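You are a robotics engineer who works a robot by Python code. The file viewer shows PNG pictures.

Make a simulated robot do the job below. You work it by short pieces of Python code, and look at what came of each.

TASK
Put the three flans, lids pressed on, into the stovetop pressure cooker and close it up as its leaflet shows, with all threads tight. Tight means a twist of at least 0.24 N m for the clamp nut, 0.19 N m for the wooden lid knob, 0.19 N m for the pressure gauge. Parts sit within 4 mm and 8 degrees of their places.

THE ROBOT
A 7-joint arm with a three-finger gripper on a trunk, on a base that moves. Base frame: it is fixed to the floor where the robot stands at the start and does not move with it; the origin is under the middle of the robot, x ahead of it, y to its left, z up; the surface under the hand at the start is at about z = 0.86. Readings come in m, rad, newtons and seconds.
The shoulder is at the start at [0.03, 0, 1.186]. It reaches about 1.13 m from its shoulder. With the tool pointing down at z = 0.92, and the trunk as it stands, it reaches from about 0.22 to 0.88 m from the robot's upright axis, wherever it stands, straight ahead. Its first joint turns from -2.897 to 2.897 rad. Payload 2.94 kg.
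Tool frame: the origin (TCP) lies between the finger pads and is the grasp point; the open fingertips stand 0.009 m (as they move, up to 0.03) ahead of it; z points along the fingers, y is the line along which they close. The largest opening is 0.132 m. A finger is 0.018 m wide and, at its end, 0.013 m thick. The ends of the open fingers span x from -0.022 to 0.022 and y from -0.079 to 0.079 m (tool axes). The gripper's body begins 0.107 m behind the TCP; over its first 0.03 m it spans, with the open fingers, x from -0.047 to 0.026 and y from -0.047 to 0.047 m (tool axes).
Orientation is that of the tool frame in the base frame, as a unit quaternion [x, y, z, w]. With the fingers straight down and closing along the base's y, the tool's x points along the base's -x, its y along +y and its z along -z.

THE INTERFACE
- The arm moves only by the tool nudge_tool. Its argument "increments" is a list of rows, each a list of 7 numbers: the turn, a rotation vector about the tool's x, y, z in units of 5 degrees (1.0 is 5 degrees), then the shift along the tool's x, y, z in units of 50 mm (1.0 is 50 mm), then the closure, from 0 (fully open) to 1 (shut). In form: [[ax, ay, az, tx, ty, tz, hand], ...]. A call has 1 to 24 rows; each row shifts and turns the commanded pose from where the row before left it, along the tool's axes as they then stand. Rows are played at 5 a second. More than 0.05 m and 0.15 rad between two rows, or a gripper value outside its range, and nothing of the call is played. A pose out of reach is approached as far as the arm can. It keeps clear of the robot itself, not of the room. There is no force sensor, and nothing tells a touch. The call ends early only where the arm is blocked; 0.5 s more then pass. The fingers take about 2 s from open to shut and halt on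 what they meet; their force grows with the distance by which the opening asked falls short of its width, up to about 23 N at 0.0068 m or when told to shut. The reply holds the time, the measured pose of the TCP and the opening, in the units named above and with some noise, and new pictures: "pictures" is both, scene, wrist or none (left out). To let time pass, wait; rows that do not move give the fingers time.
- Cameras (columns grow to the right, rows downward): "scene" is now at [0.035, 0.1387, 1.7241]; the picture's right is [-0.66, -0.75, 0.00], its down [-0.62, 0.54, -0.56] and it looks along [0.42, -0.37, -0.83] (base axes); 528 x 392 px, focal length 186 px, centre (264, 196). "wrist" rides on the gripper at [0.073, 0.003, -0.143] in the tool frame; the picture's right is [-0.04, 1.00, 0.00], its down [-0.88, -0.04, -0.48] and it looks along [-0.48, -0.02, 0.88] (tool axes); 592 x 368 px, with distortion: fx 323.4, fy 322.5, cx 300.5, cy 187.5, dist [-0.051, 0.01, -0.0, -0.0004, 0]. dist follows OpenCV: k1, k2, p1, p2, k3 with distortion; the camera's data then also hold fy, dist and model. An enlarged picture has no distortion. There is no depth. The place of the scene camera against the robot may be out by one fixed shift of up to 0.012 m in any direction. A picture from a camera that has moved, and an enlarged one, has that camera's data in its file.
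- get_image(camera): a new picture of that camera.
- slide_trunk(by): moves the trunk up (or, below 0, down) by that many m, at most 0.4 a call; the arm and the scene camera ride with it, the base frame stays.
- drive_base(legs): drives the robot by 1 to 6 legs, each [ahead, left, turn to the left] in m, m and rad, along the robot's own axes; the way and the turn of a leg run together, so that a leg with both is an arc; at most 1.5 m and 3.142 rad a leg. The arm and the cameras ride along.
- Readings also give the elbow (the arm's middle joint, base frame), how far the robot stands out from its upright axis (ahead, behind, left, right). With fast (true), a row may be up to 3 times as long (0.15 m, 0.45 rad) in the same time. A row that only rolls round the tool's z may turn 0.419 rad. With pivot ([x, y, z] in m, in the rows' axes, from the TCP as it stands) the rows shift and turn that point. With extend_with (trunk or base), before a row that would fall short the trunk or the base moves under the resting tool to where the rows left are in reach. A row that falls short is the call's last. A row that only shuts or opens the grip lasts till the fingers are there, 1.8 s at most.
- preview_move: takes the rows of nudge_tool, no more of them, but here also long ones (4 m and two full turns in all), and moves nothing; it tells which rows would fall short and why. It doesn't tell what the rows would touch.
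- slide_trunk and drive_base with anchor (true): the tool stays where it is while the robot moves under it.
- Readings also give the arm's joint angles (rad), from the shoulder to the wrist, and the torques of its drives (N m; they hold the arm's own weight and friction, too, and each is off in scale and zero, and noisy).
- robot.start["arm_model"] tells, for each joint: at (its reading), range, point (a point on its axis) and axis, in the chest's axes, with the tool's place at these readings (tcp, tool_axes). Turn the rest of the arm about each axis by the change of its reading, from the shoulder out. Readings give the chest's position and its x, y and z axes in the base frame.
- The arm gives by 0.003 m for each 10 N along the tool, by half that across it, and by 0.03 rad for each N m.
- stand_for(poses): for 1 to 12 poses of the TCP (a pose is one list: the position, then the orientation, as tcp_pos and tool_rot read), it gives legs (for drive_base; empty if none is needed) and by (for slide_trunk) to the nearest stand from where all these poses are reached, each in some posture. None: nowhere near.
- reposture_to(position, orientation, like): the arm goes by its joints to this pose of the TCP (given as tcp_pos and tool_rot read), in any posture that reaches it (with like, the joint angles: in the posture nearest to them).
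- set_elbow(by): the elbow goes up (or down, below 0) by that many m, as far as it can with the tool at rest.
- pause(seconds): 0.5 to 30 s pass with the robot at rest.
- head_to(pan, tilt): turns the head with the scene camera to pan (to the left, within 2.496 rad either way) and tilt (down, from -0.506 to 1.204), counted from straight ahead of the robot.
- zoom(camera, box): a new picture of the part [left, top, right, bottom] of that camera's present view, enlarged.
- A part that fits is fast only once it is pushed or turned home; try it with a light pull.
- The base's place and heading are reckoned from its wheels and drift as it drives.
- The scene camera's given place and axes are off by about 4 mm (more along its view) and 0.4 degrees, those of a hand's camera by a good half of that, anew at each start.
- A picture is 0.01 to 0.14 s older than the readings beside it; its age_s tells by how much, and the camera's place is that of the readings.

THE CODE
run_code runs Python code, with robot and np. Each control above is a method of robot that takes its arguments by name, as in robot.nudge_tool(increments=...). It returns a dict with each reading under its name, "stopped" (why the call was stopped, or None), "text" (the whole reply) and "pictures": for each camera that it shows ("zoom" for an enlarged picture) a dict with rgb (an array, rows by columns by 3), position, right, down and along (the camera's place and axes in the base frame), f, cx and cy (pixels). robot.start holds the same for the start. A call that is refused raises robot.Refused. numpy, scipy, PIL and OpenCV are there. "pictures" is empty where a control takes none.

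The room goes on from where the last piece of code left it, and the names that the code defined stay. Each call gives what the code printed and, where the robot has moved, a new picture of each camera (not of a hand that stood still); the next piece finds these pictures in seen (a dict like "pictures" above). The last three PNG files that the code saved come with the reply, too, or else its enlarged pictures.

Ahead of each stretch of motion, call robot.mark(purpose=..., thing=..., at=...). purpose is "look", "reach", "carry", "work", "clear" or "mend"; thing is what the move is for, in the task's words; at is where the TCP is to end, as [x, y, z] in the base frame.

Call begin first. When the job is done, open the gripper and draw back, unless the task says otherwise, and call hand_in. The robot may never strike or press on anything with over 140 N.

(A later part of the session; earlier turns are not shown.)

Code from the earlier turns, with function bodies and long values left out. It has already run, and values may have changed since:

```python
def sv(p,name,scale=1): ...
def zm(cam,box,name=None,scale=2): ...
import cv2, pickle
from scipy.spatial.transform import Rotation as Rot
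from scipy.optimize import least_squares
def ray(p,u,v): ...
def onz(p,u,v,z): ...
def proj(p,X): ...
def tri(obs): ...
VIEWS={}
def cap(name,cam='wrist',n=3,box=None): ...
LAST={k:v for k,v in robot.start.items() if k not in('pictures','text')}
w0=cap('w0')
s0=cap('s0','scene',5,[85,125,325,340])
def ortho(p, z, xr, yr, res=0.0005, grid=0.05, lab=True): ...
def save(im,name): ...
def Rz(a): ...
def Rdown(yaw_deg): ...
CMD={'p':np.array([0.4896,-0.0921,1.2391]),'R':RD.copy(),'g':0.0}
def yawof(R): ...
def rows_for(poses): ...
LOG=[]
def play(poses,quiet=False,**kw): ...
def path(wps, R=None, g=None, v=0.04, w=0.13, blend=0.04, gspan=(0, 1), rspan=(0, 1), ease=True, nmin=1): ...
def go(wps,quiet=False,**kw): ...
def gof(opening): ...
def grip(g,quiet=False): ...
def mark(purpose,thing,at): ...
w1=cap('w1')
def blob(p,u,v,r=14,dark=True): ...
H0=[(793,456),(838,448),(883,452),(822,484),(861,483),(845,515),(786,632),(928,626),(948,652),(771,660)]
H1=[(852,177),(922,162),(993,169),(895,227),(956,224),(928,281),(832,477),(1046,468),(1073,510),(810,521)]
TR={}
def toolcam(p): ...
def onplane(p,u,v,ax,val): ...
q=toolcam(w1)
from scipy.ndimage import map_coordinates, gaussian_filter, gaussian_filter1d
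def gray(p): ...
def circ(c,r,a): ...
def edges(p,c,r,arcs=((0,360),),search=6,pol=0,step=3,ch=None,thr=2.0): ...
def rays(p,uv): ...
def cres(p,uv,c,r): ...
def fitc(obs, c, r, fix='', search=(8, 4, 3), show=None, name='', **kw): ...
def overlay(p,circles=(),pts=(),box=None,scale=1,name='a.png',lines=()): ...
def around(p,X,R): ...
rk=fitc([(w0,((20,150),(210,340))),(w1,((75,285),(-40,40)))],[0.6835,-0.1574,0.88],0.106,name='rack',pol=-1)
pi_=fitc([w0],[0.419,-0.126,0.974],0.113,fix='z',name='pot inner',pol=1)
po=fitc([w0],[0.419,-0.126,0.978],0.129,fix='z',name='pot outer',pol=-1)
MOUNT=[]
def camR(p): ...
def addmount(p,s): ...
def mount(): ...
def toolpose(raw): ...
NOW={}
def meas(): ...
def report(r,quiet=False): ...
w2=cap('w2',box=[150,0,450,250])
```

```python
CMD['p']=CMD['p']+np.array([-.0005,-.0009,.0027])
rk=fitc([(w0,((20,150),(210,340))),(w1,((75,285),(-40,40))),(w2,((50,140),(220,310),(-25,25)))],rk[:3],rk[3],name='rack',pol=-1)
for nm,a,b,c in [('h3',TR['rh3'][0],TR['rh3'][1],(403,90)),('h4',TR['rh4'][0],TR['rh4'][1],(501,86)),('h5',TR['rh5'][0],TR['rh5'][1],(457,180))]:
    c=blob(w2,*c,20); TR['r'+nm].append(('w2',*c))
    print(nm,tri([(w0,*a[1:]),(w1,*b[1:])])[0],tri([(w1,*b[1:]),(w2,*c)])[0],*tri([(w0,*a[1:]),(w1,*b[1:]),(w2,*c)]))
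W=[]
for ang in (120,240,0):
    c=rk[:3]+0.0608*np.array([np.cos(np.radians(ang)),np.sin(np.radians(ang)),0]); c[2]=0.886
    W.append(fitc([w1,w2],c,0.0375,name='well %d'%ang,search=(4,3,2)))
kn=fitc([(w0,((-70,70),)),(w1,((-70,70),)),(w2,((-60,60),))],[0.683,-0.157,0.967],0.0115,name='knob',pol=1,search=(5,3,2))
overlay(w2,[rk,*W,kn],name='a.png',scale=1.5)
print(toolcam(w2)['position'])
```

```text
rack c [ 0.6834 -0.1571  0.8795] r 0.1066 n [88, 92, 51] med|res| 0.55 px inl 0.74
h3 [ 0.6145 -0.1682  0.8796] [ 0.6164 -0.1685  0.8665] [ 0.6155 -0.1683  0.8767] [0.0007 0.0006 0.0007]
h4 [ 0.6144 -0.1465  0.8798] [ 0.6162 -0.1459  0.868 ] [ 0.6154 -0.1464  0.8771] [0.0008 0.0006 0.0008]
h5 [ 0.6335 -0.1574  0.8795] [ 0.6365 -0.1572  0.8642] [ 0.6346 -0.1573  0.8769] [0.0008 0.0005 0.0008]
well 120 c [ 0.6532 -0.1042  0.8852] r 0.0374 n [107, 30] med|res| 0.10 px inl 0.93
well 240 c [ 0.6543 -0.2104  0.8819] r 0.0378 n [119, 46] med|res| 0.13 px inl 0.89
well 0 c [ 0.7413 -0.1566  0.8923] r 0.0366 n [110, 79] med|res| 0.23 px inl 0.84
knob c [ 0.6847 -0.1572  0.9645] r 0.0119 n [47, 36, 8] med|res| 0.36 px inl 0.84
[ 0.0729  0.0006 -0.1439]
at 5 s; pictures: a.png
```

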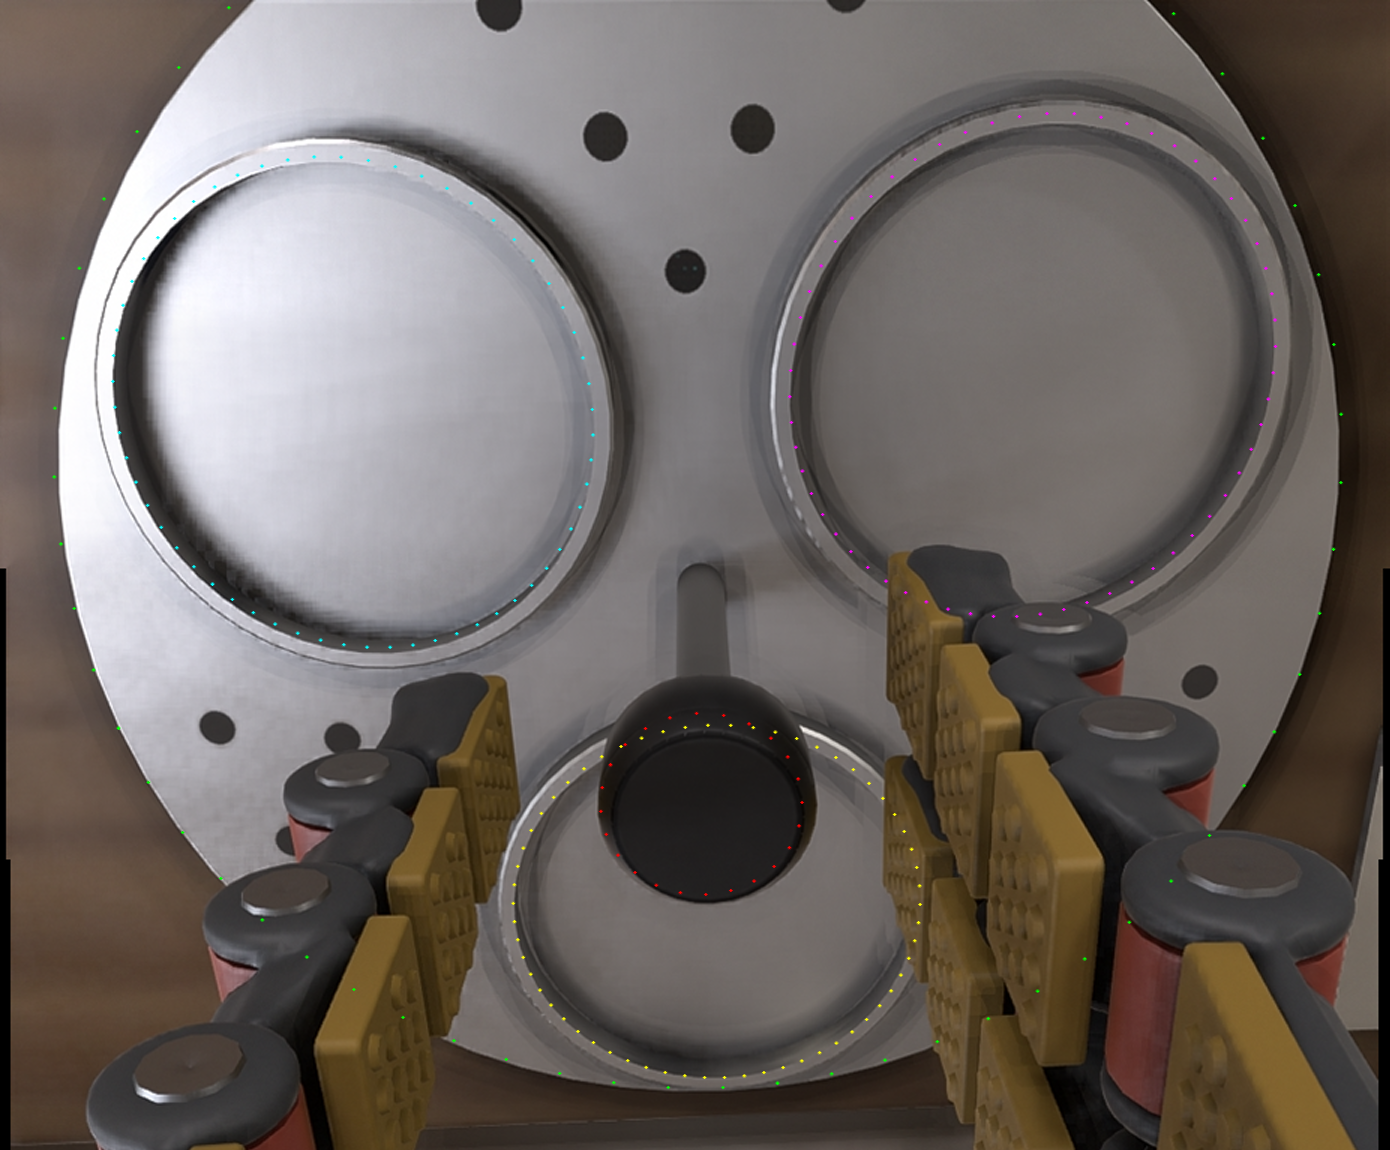

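```python
import scipy.sparse as sp, scipy.sparse.linalg as spl
PAR={}; PRI={}; BLK={}
def par(name,val,sig=None,reset=False):
    if name not in PAR or reset: PAR[name]=np.atleast_1d(np.array(val,float)).copy()
    if sig is not None: PRI[name]=(np.atleast_1d(np.array(val,float)).copy(),np.broadcast_to(np.array(sig,float),PAR[name].shape).copy())
par('mw',np.zeros(6),[.0025,.0025,.003]+[np.radians(.25)]*3)
par('ms',np.zeros(6),[.008]*3+[np.radians(.4)]*3)
VSIG=[.0004]*3+[np.radians(.06)]*3
def rv2m(w): return cv2.Rodrigues(np.asarray(w,float))[0]
def campose(v,m,c):
    if 'R0' not in v: v['R0']=camR(v['raw'])
    R=v['R0']; P=v['raw']['position']+R@(m[:3]+c[:3]); return P,R@rv2m(m[3:]+c[3:])
def mk(v): return 'mw' if v['cam']=='wrist' else 'ms'
def reg(v):
    par('v_'+v['name'],np.zeros(6),VSIG); upd(v); return v
def upd(v):
    P,R=campose(v,PAR[mk(v)],PAR.get('v_'+v['name'],np.zeros(6))); v.update(position=P,right=R[:,0],down=R[:,1],along=R[:,2])
def addpt(name,obs,sig=0.7):
    if name not in PAR: par(name,tri([(VIEWS[a],u,v) for a,u,v in obs])[0] if len(obs)>1 else obs)
    for a,u,w in obs:
        V=VIEWS[a]
        def f(m,c,X,V=V,u=u,w=w):
            P,R=campose(V,m,c); x=R.T@(X-P); return np.array([V['f']*x[0]/x[2]+V['cx']-u,V['f']*x[1]/x[2]+V['cy']-w])/sig
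        BLK[(name,a)]=(f,[mk(V),'v_'+a,name])
def addedges(key,V,uv,keys,fun,sig=None):
    # fun(*params)->(cx,cy,cz,r)
    if len(uv)<3: BLK.pop((key,V['name']),None); return
    D=np.stack([(uv[:,0]-V['cx'])/V['f'],(uv[:,1]-V['cy'])/V['f'],np.ones(len(uv))],1)
    sg=sig or 0.5*max(1,np.sqrt(len(uv)/25))
    def f(m,c,*a):
        x=fun(*a); P,R=campose(V,m,c); d=D@R.T; s=(x[2]-P[2])/d[:,2]; X=P+d*s[:,None]
        return (np.hypot(X[:,0]-x[0],X[:,1]-x[1])-x[3])/s*V['f']/sg
    BLK[(key,V['name'])]=(f,[mk(V),'v_'+V['name'],*keys])
def solve(it=6,hold=(),only=None,verbose=True):
    B=list(BLK.items())
    if only is not None: B=[b for b in B if any(k in only for k in b[1][1])]
    used=sorted({k for _,(f,ks) in B for k in ks if k not in hold and (only is None or k in only)}); off={}; n=0
    for k in used: off[k]=n; n+=len(PAR[k])
    for t in range(it):
        Hh=np.zeros((n,n)); g=np.zeros(n); cost=0; cnt=0
        for key,(f,ks) in B:
            a=[PAR[k] for k in ks]; r=f(*a); J=[]; idx=[]
            for j,k in enumerate(ks):
                if k not in off: continue
                for i in range(len(a[j])):
                    b=list(a); b[j]=a[j].copy(); b[j][i]+=1e-6; J.append((f(*b)-r)/1e-6); idx.append(off[k]+i)
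            J=np.array(J).T; w=1/(1+(r/ (2.5 if t>1 else 10))**2); Hh[np.ix_(idx,idx)]+=J.T@(J*w[:,None]); g[idx]+=J.T@(w*r); cost+=np.sum(np.minimum(r*r,9)); cnt+=len(r)
        for k in used:
            s=slice(off[k],off[k]+len(PAR[k])); ii=np.arange(s.start,s.stop)
            if k in PRI: m,sg=PRI[k]; Hh[ii,ii]+=1/sg**2; g[s]+=(PAR[k]-m)/sg**2
            else: Hh[ii,ii]+=1/0.05**2
        d=-np.linalg.solve(Hh,g)
        for k in used: PAR[k]=PAR[k]+d[off[k]:off[k]+len(PAR[k])]
        if t>1 and np.abs(d).max()<1e-5: break
    C=np.linalg.inv(Hh); solve.sd={k:np.sqrt(np.diag(C)[off[k]:off[k]+len(PAR[k])]) for k in used}
    for v in VIEWS.values(): upd(v)
    if verbose: print('BA n',n,'rms',np.sqrt(cost/cnt).round(2),'it',t+1)
def show(*ks):
    for k in ks:
        x=PAR[k]; sd=solve.sd.get(k,x*0)
        if len(x)==6 and (k[:2] in('mw','ms','v_')): print(k,np.round(x[:3]*1e3,2),np.round(np.degrees(x[3:]),3),'sd',np.round(sd[:3]*1e3,2),np.round(np.degrees(sd[3:]),3))
        else: print(k,np.round(x,4),'sd mm',np.round(sd*1e3,2))
for v in VIEWS.values(): reg(v)
for k in ['rh0','rh1','rh2','rh3','rh4','rh5','rh7','rh8']: addpt(k,TR[k],0.4)
# leaflet plane, then matches on the rectified leaflet
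sift=cv2.SIFT_create(4000)
def feats(v):
    if 'kp' not in v: v['kp'],v['de']=sift.detectAndCompute(cv2.cvtColor(v['rgb'],cv2.COLOR_RGB2GRAY),None)
    return v['kp'],v['de']
def match(a,b,tol=0.004):
    ka,da=feats(a); kb,db=feats(b); out=[]
    for m,n in cv2.BFMatcher().knnMatch(da,db,k=2):
        if m.distance<0.75*n.distance:
            u,w=ka[m.queryIdx].pt,kb[m.trainIdx].pt; X,e=tri([(a,*u),(b,*w)])
            if e.max()<tol and 0.84<X[2]<1.1: out.append((u,w,X))
    return out
M=match(w0,w1); L=np.array([m[2] for m in M if m[2][1]>-0.03 and m[2][0]>0.6]); print(len(M),len(L))
from numpy.linalg import lstsq
A=np.c_[L[:,0]-0.6,L[:,1],np.ones(len(L))]; co=least_squares(lambda c:A@c-L[:,2],[1,0,0.87],loss='cauchy',f_scale=0.001).x; print(co,np.median(np.abs(A@co-L[:,2])))
```

```text
151 125
[1.7531 0.0033 0.8814] 0.00039188055799388444
at 5 s; pictures: none, as the robot has not moved
```

```python
def rect(p,O,ex,ey,nx,ny,res):
    I,J=np.meshgrid(np.arange(nx),np.arange(ny)); X=O+I[...,None]*res*ex+J[...,None]*res*ey
    uv=proj(p,X).astype(np.float32); g=cv2.cvtColor(p['rgb'],cv2.COLOR_RGB2GRAY).astype(np.float32); g[~p['valid']]=np.nan
    im=cv2.remap(g,uv[...,0],uv[...,1],cv2.INTER_LINEAR,borderValue=np.nan)
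    im[((X-p['position'])@p['along'])<0.02]=np.nan
    return im
def tmatch(A,B,i,j,h=14,s=24,thr=0.85):
    if min(i,j)<h+s or i>=A.shape[1]-h-s or j>=A.shape[0]-h-s: return None
    T=A[j-h:j+h+1,i-h:i+h+1]; S=B[j-h-s:j+h+s+1,i-h-s:i+h+s+1]
    if np.isnan(T).any() or np.isnan(S[s:-s,s:-s]).any(): return None
    c=cv2.matchTemplate(np.nan_to_num(S,nan=float(np.nanmean(S))),T,cv2.TM_CCOEFF_NORMED); y,x=np.unravel_index(c.argmax(),c.shape)
    if c[y,x]<thr or min(x,y)==0 or max(x,y)==2*s: return None
    dx=.5*(c[y,x-1]-c[y,x+1])/(c[y,x-1]-2*c[y,x]+c[y,x+1]); dy=.5*(c[y-1,x]-c[y+1,x])/(c[y-1,x]-2*c[y,x]+c[y+1,x])
    return i+x-s+dx,j+y-s+dy
LO=np.array([0.596,0.40,0.8814-0.004*1.753]); Lex=np.array([0,-1.,0]); Ley=np.array([1,0,1.7531]); Ley/=np.linalg.norm(Ley)
LO=LO-0.02*Ley+np.array([0,.03,0]); LR=0.0005
def lrect(p): return cv2.GaussianBlur(rect(p,LO,Lex,Ley,980,720,LR),(0,0),1.5)
LI={k:lrect(VIEWS[k]) for k in('w0','w1','s0')}
cs=cv2.goodFeaturesToTrack(np.nan_to_num(LI['s0']).astype(np.float32),260,0.02,30)[:,0].astype(int)
LP=lambda i,j:LO+i*LR*Lex+j*LR*Ley
LEAF={}; n=0
for k,(i,j) in enumerate(cs):
    obs=[('s0',*proj(s0,LP(i,j)))]
    for v in('w0','w1'):
        m=tmatch(LI['s0'],LI[v],i,j,thr=0.88)
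        if m: obs.append((v,*proj(VIEWS[v],LP(*m))))
    LEAF[k]=(i,j,obs)
    if len(obs)>1: par('lf%d'%k,LP(i,j)); addpt('lf%d'%k,obs,0.5); n+=1
print(n,sum(len(o[2])==3 for o in LEAF.values()))
for k,o in {'lidNL':[('w0',476,412),('w1',347,89),('s0',903.5,263.5)],'lidFL':[('w0',506,721),('w1',421,614),('s0',823,161)],'lidsock':[('w0',380,538),('w1',198,294),('s0',906,200)]}.items(): addpt(k,o,1.0)
solve(); show('mw','ms','v_w0','v_w1','v_w2','v_s0','rh3','rh5','lidNL','lidFL')
save(np.nan_to_num(np.vstack([LI['s0'][:500],LI['w0'][:500]])).astype('uint8'),'a.png')
```

```text
60 31
BA n 249 rms 0.3 it 6
mw [ 0.16 -0.25  1.07] [-0.297  0.139 -0.011] sd [2.22 2.24 2.54] [0.122 0.12  0.2  ]
ms [ 2.04 -4.41 -6.53] [ 0.382 -0.013 -0.101] sd [3.82 3.74 3.13] [0.197 0.197 0.214]
v_w0 [ 0.11  0.06 -0.04] [-0.015 -0.004  0.011] sd [0.37 0.37 0.39] [0.051 0.05  0.047]
v_w1 [-0.14  0.16  0.24] [-0.029  0.009 -0.011] sd [0.31 0.31 0.36] [0.048 0.048 0.047]
v_w2 [ 0.03 -0.23 -0.18] [ 0.027  0.003 -0.   ] sd [0.35 0.36 0.39] [0.058 0.058 0.059]
v_s0 [ 0.01 -0.01 -0.02] [ 0.009 -0.    -0.002] sd [0.4 0.4 0.4] [0.059 0.059 0.06 ]
rh3 [ 0.6171 -0.1669  0.8807] sd mm [2.42 2.37 2.85]
rh5 [ 0.6358 -0.1561  0.8811] sd mm [2.43 2.37 2.94]
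lidNL [ 0.5658 -0.3425  0.8887] sd mm [2.5  2.61 3.22]
lidFL [ 0.7609 -0.3767  0.8911] sd mm [3.52 3.48 4.91]
at 5 s; pictures: a.png
```

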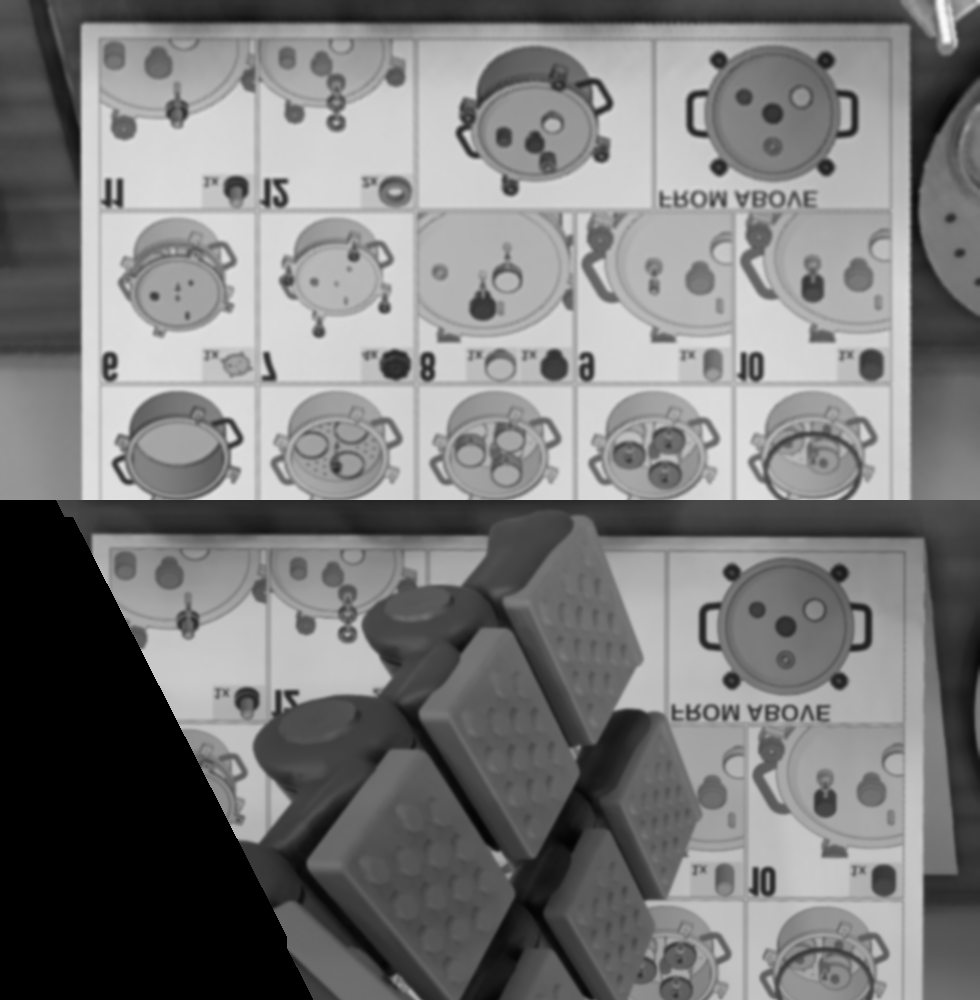

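```python
_cap=cap
def cap(name,cam='wrist',n=3,box=None):
    for k in [k for k in BLK if k[1]==name]: del BLK[k]
    PAR.pop('v_'+name,None)
    return reg(_cap(name,cam,n,box))
grip(1.0)
w3=cap('w3',box=[150,0,450,250]); sv(w3,'a.png')
for k,o in {'stFR':[('w0',622,399.5),('s0',840.3,268)],'stFL':[('w0',1143,354),('s0',678,383)]}.items(): addpt(k,o,1.0)
solve(); show('stFR','stFL')
a=onz(w0,622,399.5,1.005); b=onz(w0,1143,354,1.005); print(a,b,np.degrees(np.arctan2(a[0]-b[0],b[1]-a[1])))
pi_=fitc([w0,s0],[0.4205,-0.1245,0.974],0.113,name='pot inner',pol=1)
print(mount())
```

```text
t=6.0 p [ 0.6828 -0.1569  0.9763] err [0.3 0.  0.6] rd [ 0.   2.2 -0.4] rot [ 0.28 -0.07 -0.08] yaw -0.1 open 0.0260 q7 -0.24 tq [1.56, -30.81, -22.41, -12.18, 0.06, 0.05, 0.2] 
BA n 255 rms 0.32 it 6
stFR [ 0.5268 -0.2219  1.0092] sd mm [2.68 2.69 4.34]
stFL [ 0.5161 -0.0194  1.0135] sd mm [2.49 2.36 3.33]
[ 0.5281 -0.2234  1.005 ] [ 0.5186 -0.0176  1.005 ] 2.644686007832952
pot inner c [ 0.4211 -0.1239  0.984 ] r 0.1099 n [67, 120] med|res| 0.13 px inl 1.00
(array([ 0.0728,  0.0025, -0.1435]), array([[-0.0433, -0.8793, -0.4743],
       [ 0.9991, -0.0379, -0.021 ],
       [ 0.0005, -0.4748,  0.8801]]))
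at 6 s; pictures: scene, wrist, a.png
```

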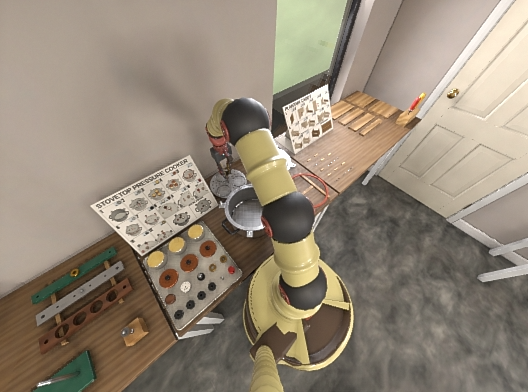

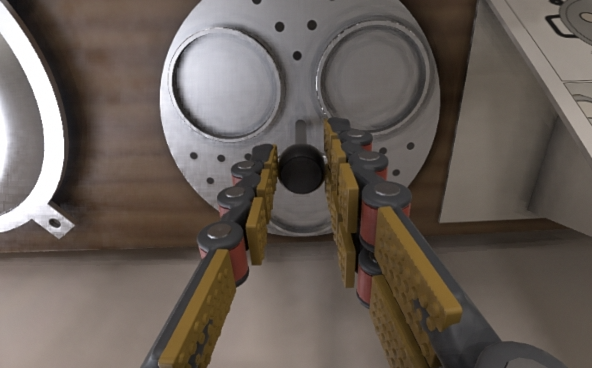

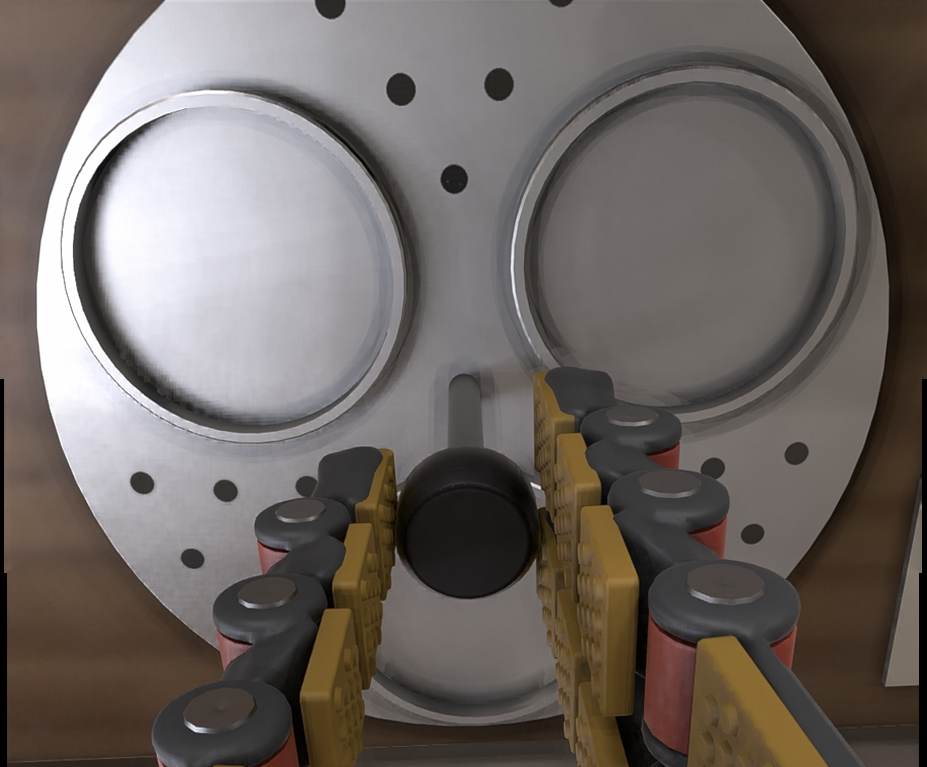

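```python
rk=fitc([(w0,((20,150),(210,340))),(w1,((75,285),(-40,40))),(w2,((50,140),(220,310),(-25,25)))],rk[:3]+[.002,.001,0],rk[3],name='rack',pol=-1)
rk3=fitc([(w3,((50,140),(220,310),(-25,25)))],rk[:3],rk[3],fix='z',name='rack held',pol=-1)
p,R=meas(); rk_t=R.T@(rk3[:3]-p); print('rack in tool',rk_t)
Rn=Rdown(2.8); tgt=np.array([0.4210,-0.1241,1.05])-Rn@rk_t; print(tgt)
mark('carry','rack (trivet)',[tgt[0],tgt[1],0.98])
r=go([[0.678,-0.156,1.16],[tgt[0],tgt[1],1.16],[tgt[0],tgt[1],1.135]],R=Rn,v=0.03,blend=0.03,rspan=(0.35,0.9))
w4=cap('w4'); sv(w4,'a.png')
s1=cap('s1','scene',6,[205,160,300,250]); sv(s1,'b.png')
```

```text
rack c [ 0.6866 -0.1562  0.8771] r 0.1070 n [88, 92, 71] med|res| 0.49 px inl 0.88
rack held c [ 0.6868 -0.1568  0.8771] r 0.1069 n [71] med|res| 0.22 px inl 1.00
rack in tool [-0.0039 -0.0004  0.0992]
[ 0.4171 -0.1239  1.1492]
t=10.1 p [ 0.4171 -0.1213  1.135 ] err [0.  2.6 0. ] rd [ 1.  -0.3  0.2] rot [-0.08  0.28 -0.29] yaw 2.5 open 0.0260 q7 -0.35 tq [0.67, -15.26, -18.78, -13.76, 0.07, 0.09, 0.25]
at 10 s; pictures: scene, wrist, a.png, b.png
```

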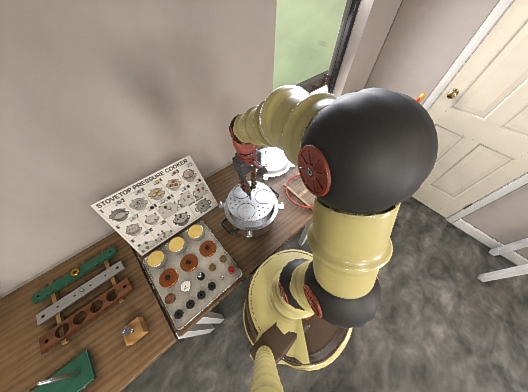

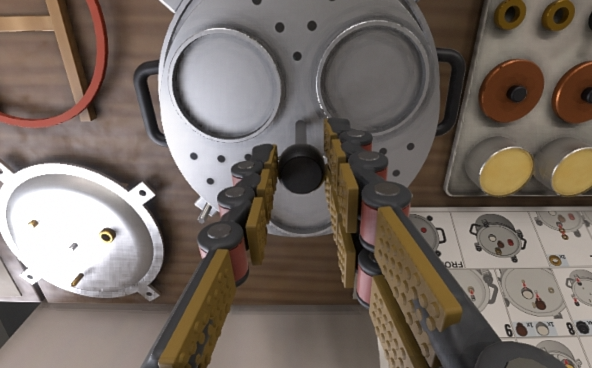

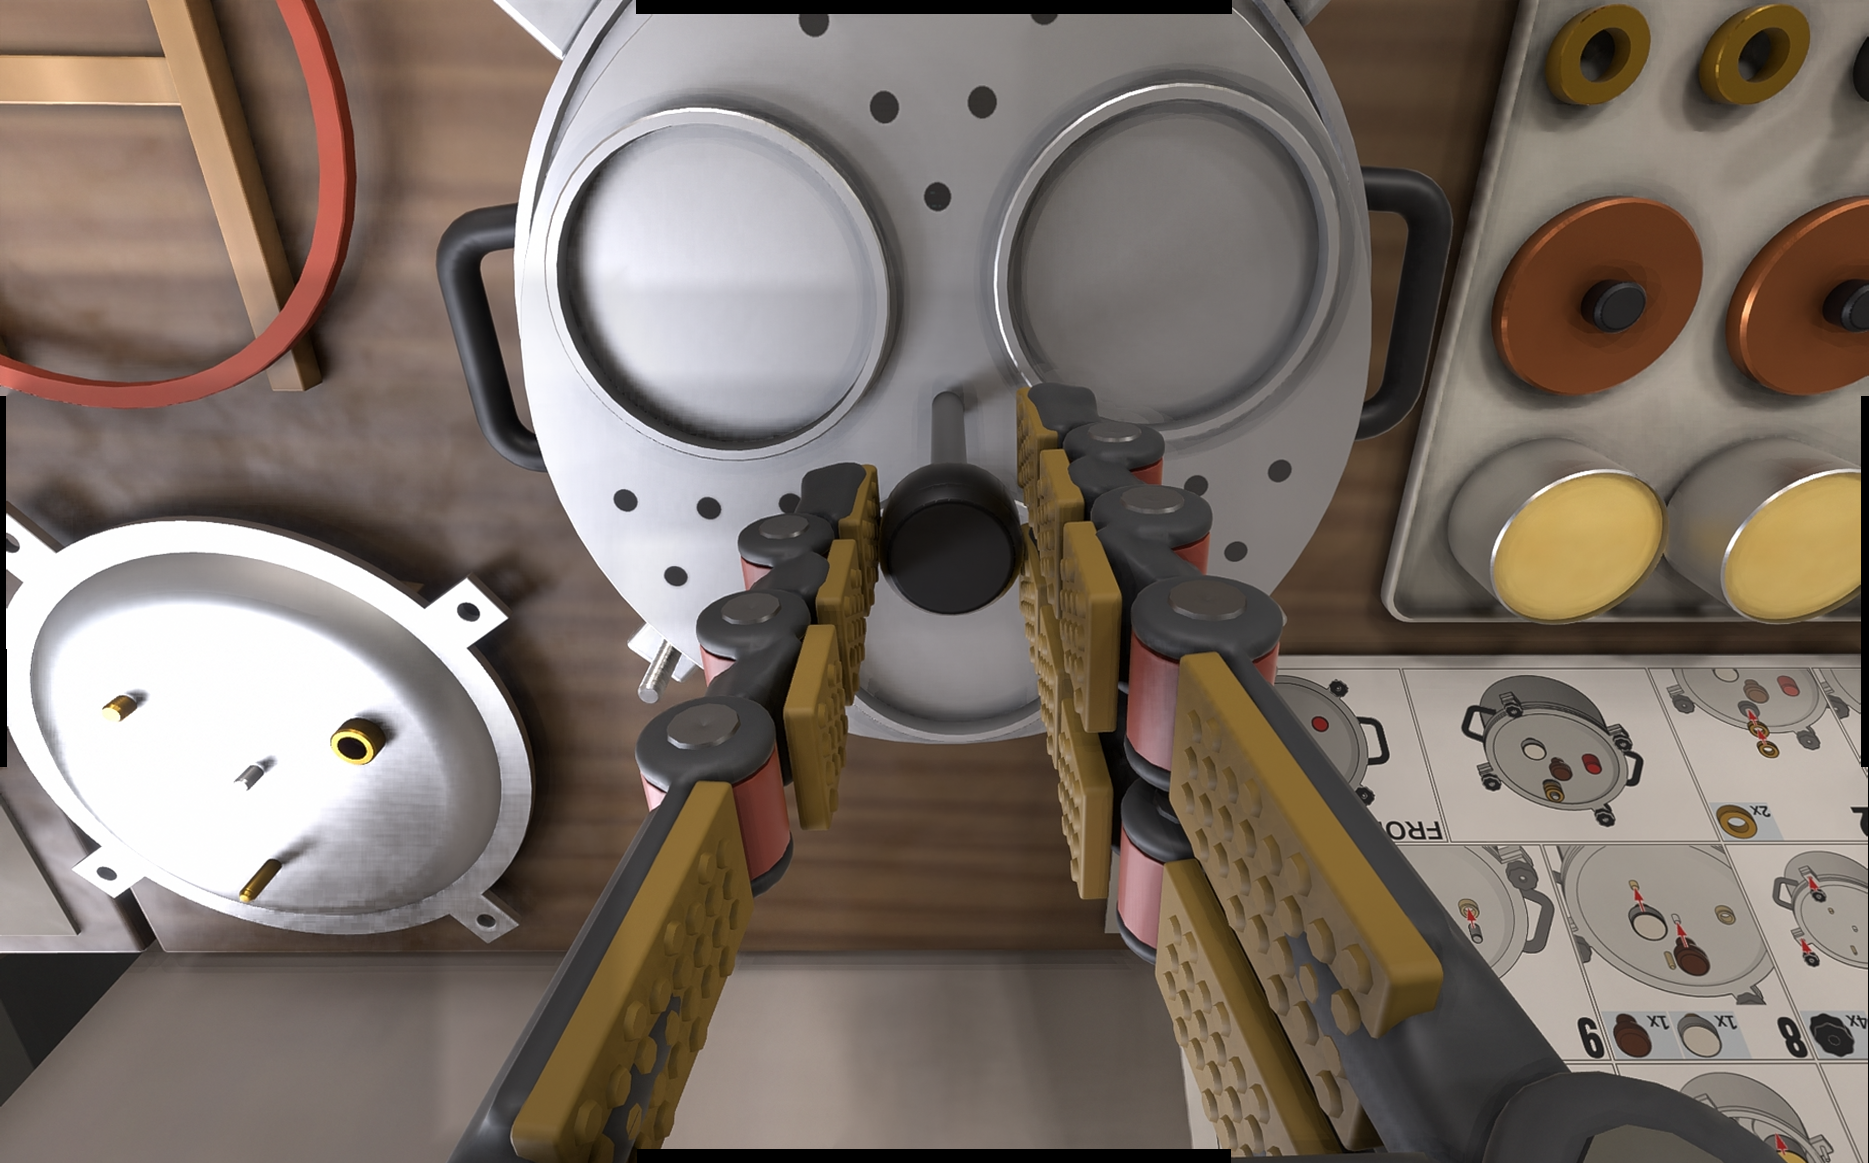

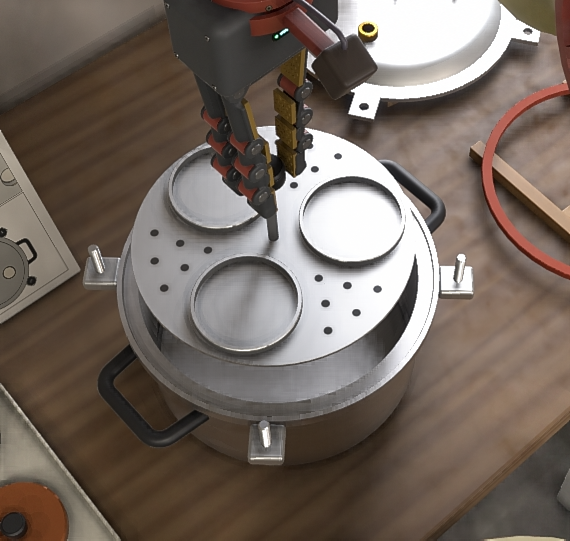

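```python
def addleaf(v,ref=('s0','w1','w0'),thr=0.88):
    V=VIEWS[v]; LI[v]=lrect(V); n=0
    if 's0n' not in LI: LI['s0n']=LI['s0']
    for k,(i,j,obs) in LEAF.items():
        m=tmatch(LI['s0'],LI[v],i,j,thr=thr,s=30)
        if m:
            o=(v,*proj(V,LP(*m))); obs[:]=[x for x in obs if x[0]!=v]+[o]
            if 'lf%d'%k not in PAR: par('lf%d'%k,LP(i,j))
            addpt('lf%d'%k,obs,0.6); n+=1
    return n
print(addleaf('w4'))
addpt('lidNL',[('w4',467.5,611.5)],1.0); addpt('lidFL',[('w4',486,920)],1.5); addpt('lidsock',[('w4',352,744)],1.0); addpt('stFR',[('w4',648,694)],1.0)
addpt('lidFR',[('w0',170,685),('w4',106.5,873),('s0',951.5,108)],1.0)
def addcirc(key,obs,keys,fun,search=4,**kw):
    x=fun(*[PAR[k] for k in keys]); ns=[]
    for o in obs:
        V,arcs=o if isinstance(o,tuple) else (o,((0,360),))
        e=edges(V,np.array(x[:3]),x[3],arcs,search,**kw); addedges(key,V,e,keys,fun); ns.append(len(e))
    return ns
CF=lambda xy,zr:(xy[0],xy[1],zr[0],zr[1])
par('pot',[0.4211,-0.1239]); par('pot_in',[0.984,0.110]); par('pot_out',[0.988,0.1257])
solve(); show('mw','ms','v_w0','v_w1','v_w2','v_w4')
for sr in (5,3):
    print(addcirc('pot_in',[w0,s0],['pot','pot_in'],CF,sr,pol=1),addcirc('pot_out',[w0,(w4,((110,125),(235,270)))],['pot','pot_out'],CF,sr,pol=-1))
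    solve()
show('mw','ms','v_w0','v_w1','v_w2','v_w4','pot','pot_in','pot_out','stFR','stFL','lidNL','lidFL','lidFR','rh5')
p,R=meas(); c=p+R@rk_t
rk4=fitc([(w4,((40,90),(270,320),(-25,25)))],c,0.107,fix='z',name='rack held',pol=-1)
overlay(w4,[rk4,CF(PAR['pot'],PAR['pot_in']),CF(PAR['pot'],PAR['pot_out'])],box=[400,0,1500,780],name='a.png',scale=1.3)
overlay(s1,[rk4,CF(PAR['pot'],PAR['pot_in']),CF(PAR['pot'],PAR['pot_out'])],scale=2,name='b.png')
```

```text
35
BA n 342 rms 0.3 it 6
mw [-0.89 -0.82  0.93] [-0.28   0.129  0.083] sd [2.14 2.15 2.45] [0.104 0.113 0.162]
ms [-0.91 -5.14 -8.87] [ 0.284  0.234 -0.026] sd [3.37 3.24 2.91] [0.168 0.17  0.177]
v_w0 [ 0.36 -0.07 -0.51] [0.001 0.007 0.02 ] sd [0.33 0.34 0.31] [0.045 0.041 0.04 ]
v_w1 [-0.19  0.08  0.32] [-0.007  0.031 -0.014] sd [0.31 0.3  0.35] [0.047 0.046 0.045]
v_w2 [ 0.08 -0.32 -0.2 ] [0.036 0.007 0.001] sd [0.35 0.36 0.39] [0.057 0.058 0.059]
v_w4 [-0.26  0.29  0.41] [-0.046 -0.037 -0.002] sd [0.35 0.36 0.31] [0.05  0.043 0.045]
[68, 120] [65, 17]
BA n 348 rms 0.28 it 6
[68, 120] [65, 17]
BA n 348 rms 0.28 it 6
mw [-0.9  -1.08  0.98] [-0.231  0.155  0.113] sd [2.13 2.13 2.44] [0.095 0.104 0.141]
ms [-1.79 -7.33 -9.38] [ 0.128  0.295 -0.053] sd [2.72 2.84 2.88] [0.134 0.123 0.155]
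v_w0 [ 0.34 -0.02 -0.55] [-0.004  0.003  0.025] sd [0.3  0.33 0.3 ] [0.045 0.04  0.038]
v_w1 [-0.2   0.02  0.44] [-0.007  0.028 -0.015] sd [0.3  0.3  0.34] [0.046 0.045 0.045]
v_w2 [ 0.1  -0.38 -0.22] [0.041 0.01  0.003] sd [0.34 0.35 0.39] [0.057 0.057 0.059]
v_w4 [-0.27  0.35  0.34] [-0.044 -0.032 -0.006] sd [0.33 0.35 0.29] [0.049 0.041 0.042]
pot [ 0.4195 -0.1241] sd mm [2.25 2.22]
pot_in [0.9833 0.1102] sd mm [2.53 0.27]
pot_out [0.9867 0.126 ] sd mm [2.58 0.35]
stFR [ 0.5239 -0.2207  1.013 ] sd mm [2.34 2.24 2.88]
stFL [ 0.5151 -0.0196  1.0128] sd mm [2.37 2.24 3.18]
lidNL [ 0.5641 -0.3439  0.8863] sd mm [2.29 2.31 2.8 ]
lidFL [ 0.7606 -0.3793  0.8873] sd mm [2.77 2.71 3.53]
lidFR [ 0.7233 -0.5734  0.8897] sd mm [3.32 4.01 4.22]
rh5 [ 0.6347 -0.1568  0.879 ] sd mm [2.28 2.22 2.75]
rack held c [ 0.4203 -0.1233  1.0358] r 0.1067 n [40] med|res| 0.16 px inl 0.93
at 10 s; pictures: a.png, b.png
```

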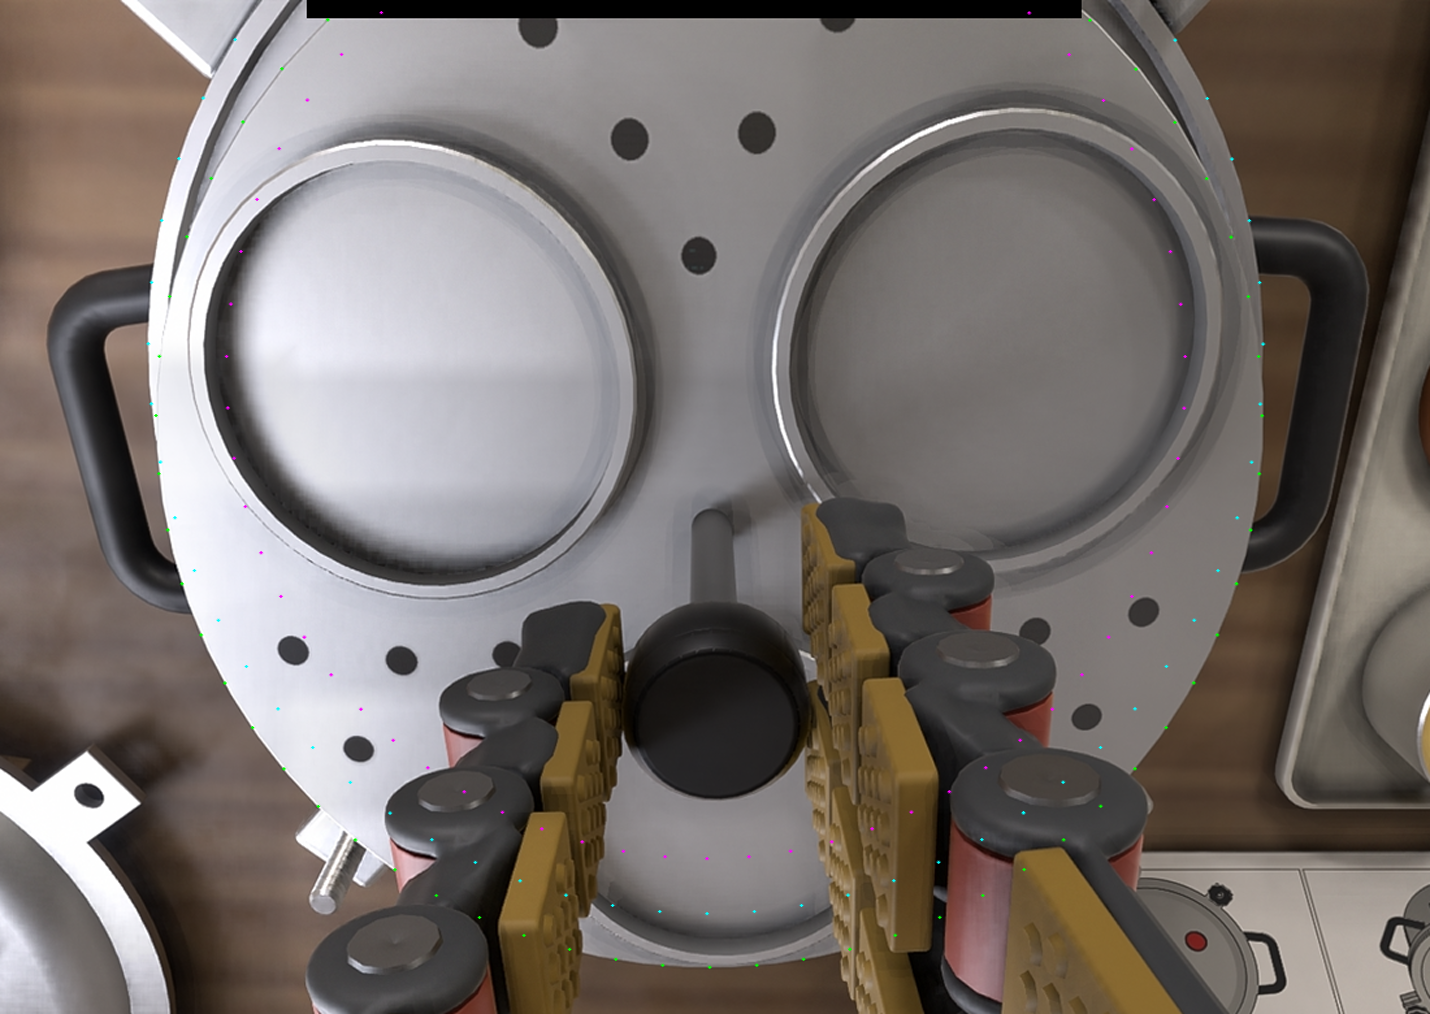

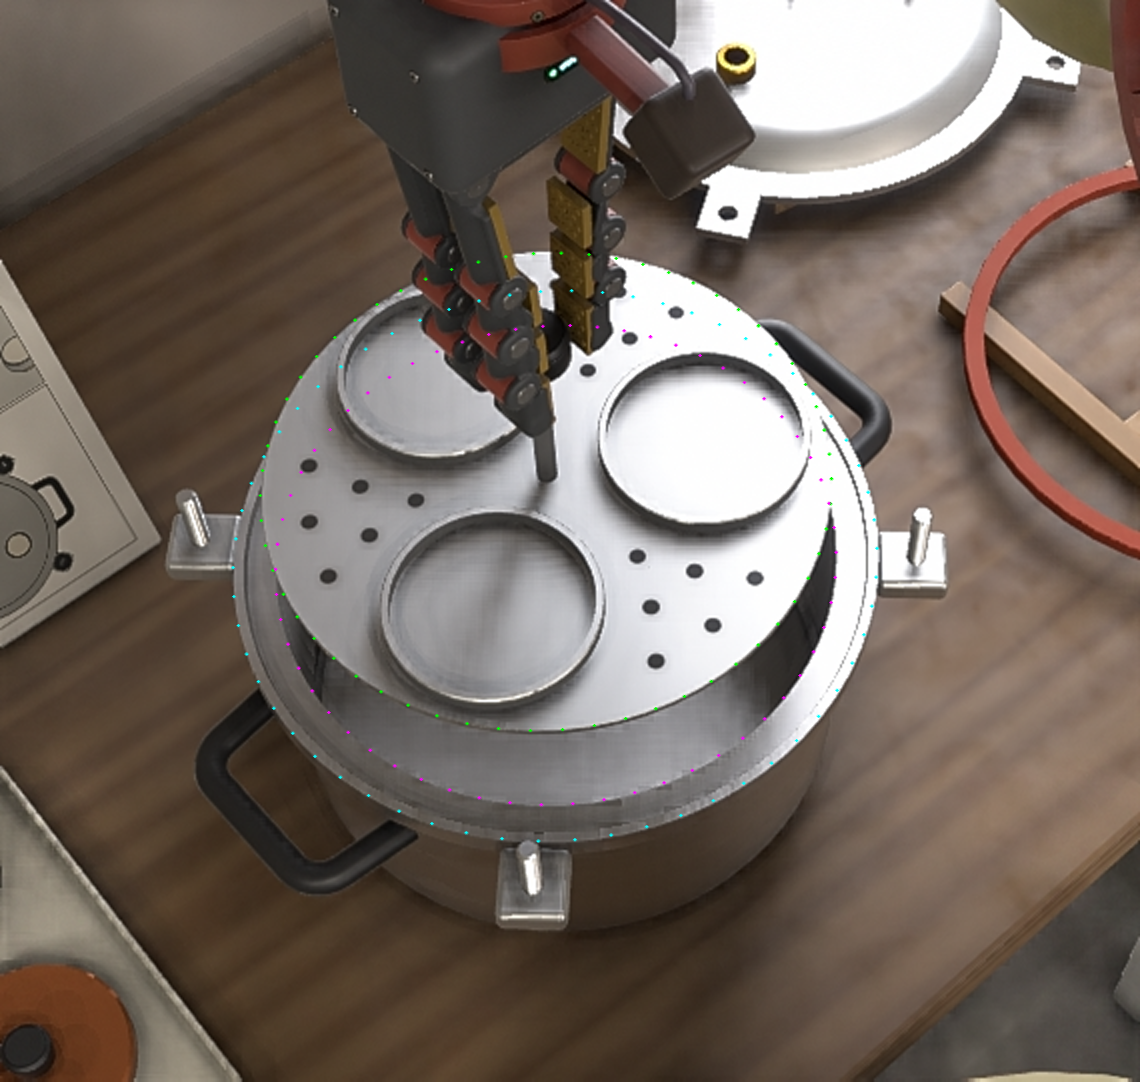

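```python
pc=PAR['pot']
for z0 in (0.866,0.872):
  for pol in(1,-1):
    x=fitc([(w0,((-70,70),)),(s0,((-75,5),))],[*pc,z0],0.1085,fix='xy',name='floor %d'%pol,pol=pol,search=(6,3,2))
a=overlay(s0,[[*pc,0.866,0.110],[*pc,0.876,0.110]],box=[700,330,960,470],scale=4,name=None)
save(a,'a.png')
overlay(w0,[[*pc,0.866,0.110],[*pc,0.876,0.110]],box=[600,0,1150,350],scale=2,name='b.png')
```

```text
floor 1 c [ 0.4195 -0.1241  0.8725] r 0.1074 n [34, 27] med|res| 0.07 px inl 1.00
floor -1 c [ 0.4195 -0.1241  0.8649] r 0.1077 n [25, 17] med|res| 0.41 px inl 0.90
floor 1 c [ 0.4195 -0.1241  0.8725] r 0.1074 n [34, 27] med|res| 0.07 px inl 1.00
floor -1 c [ 0.4195 -0.1241  0.8765] r 0.1102 n [43, 27] med|res| 0.12 px inl 1.00
at 10 s; pictures: a.png, b.png
```

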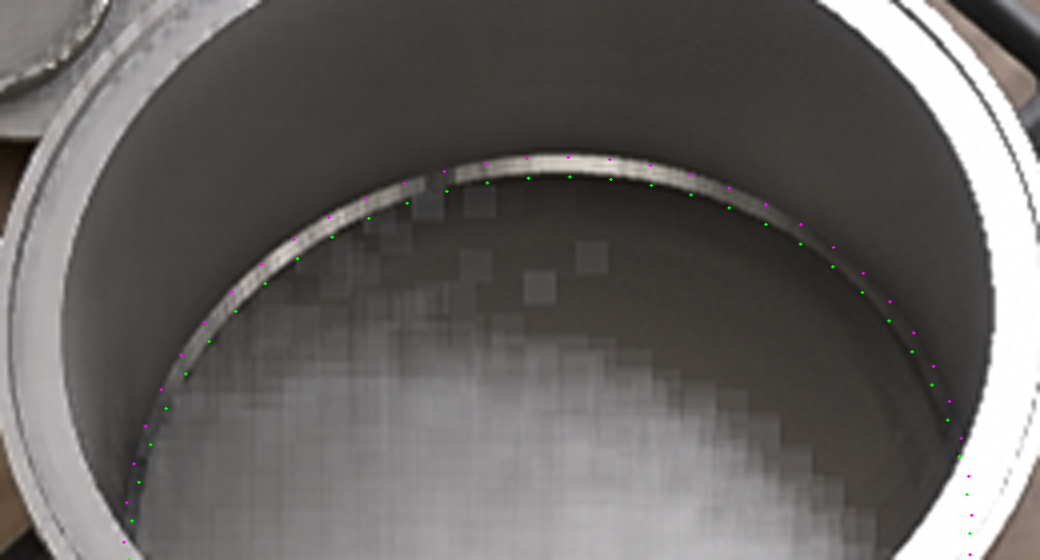

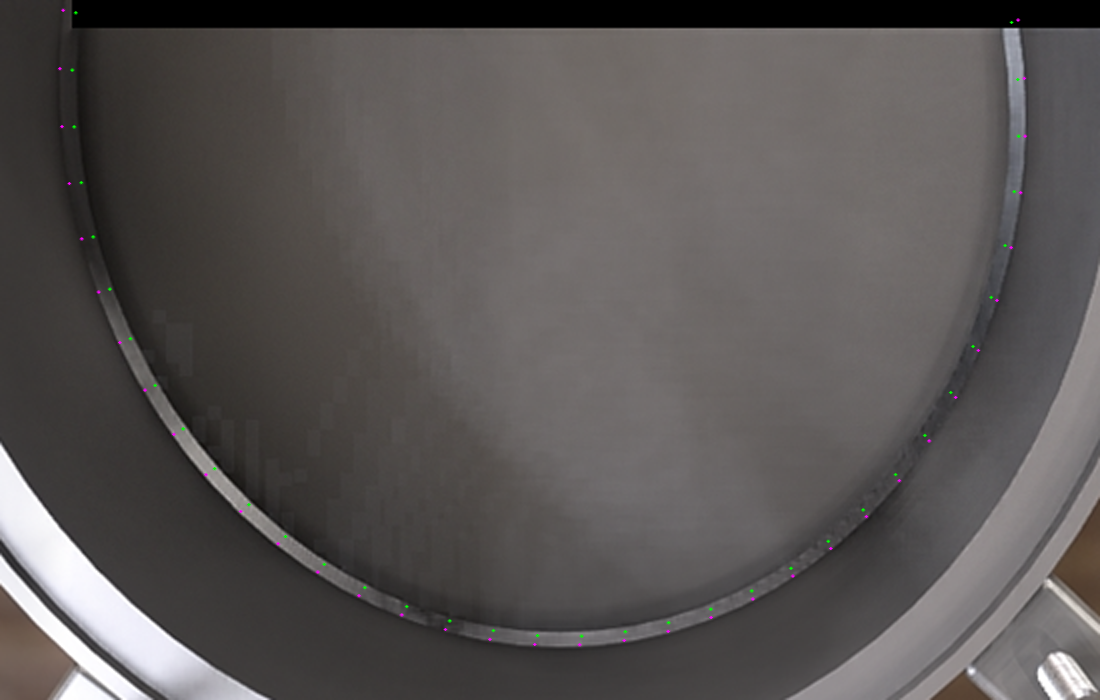

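```python
c=CMD['p'].copy()
r=go([[c[0]-0.0006,c[1],0.990]],R=Rdown(2.9),v=0.018)
w5=cap('w5',box=[100,0,500,290]); sv(w5,'a.png')
```

```text
t=12.5 p [ 0.4149 -0.1232  0.9887] err [-1.5  0.6 -1.3] rd [0.4 0.7 0.2] rot [-0.07  0.25 -0.37] yaw 2.5 open 0.0260 q7 -0.35 tq [-0.42, -17.94, -18.67, -10.09, -0.02, 0.01, 0.25]
at 13 s; pictures: scene, wrist, a.png
```

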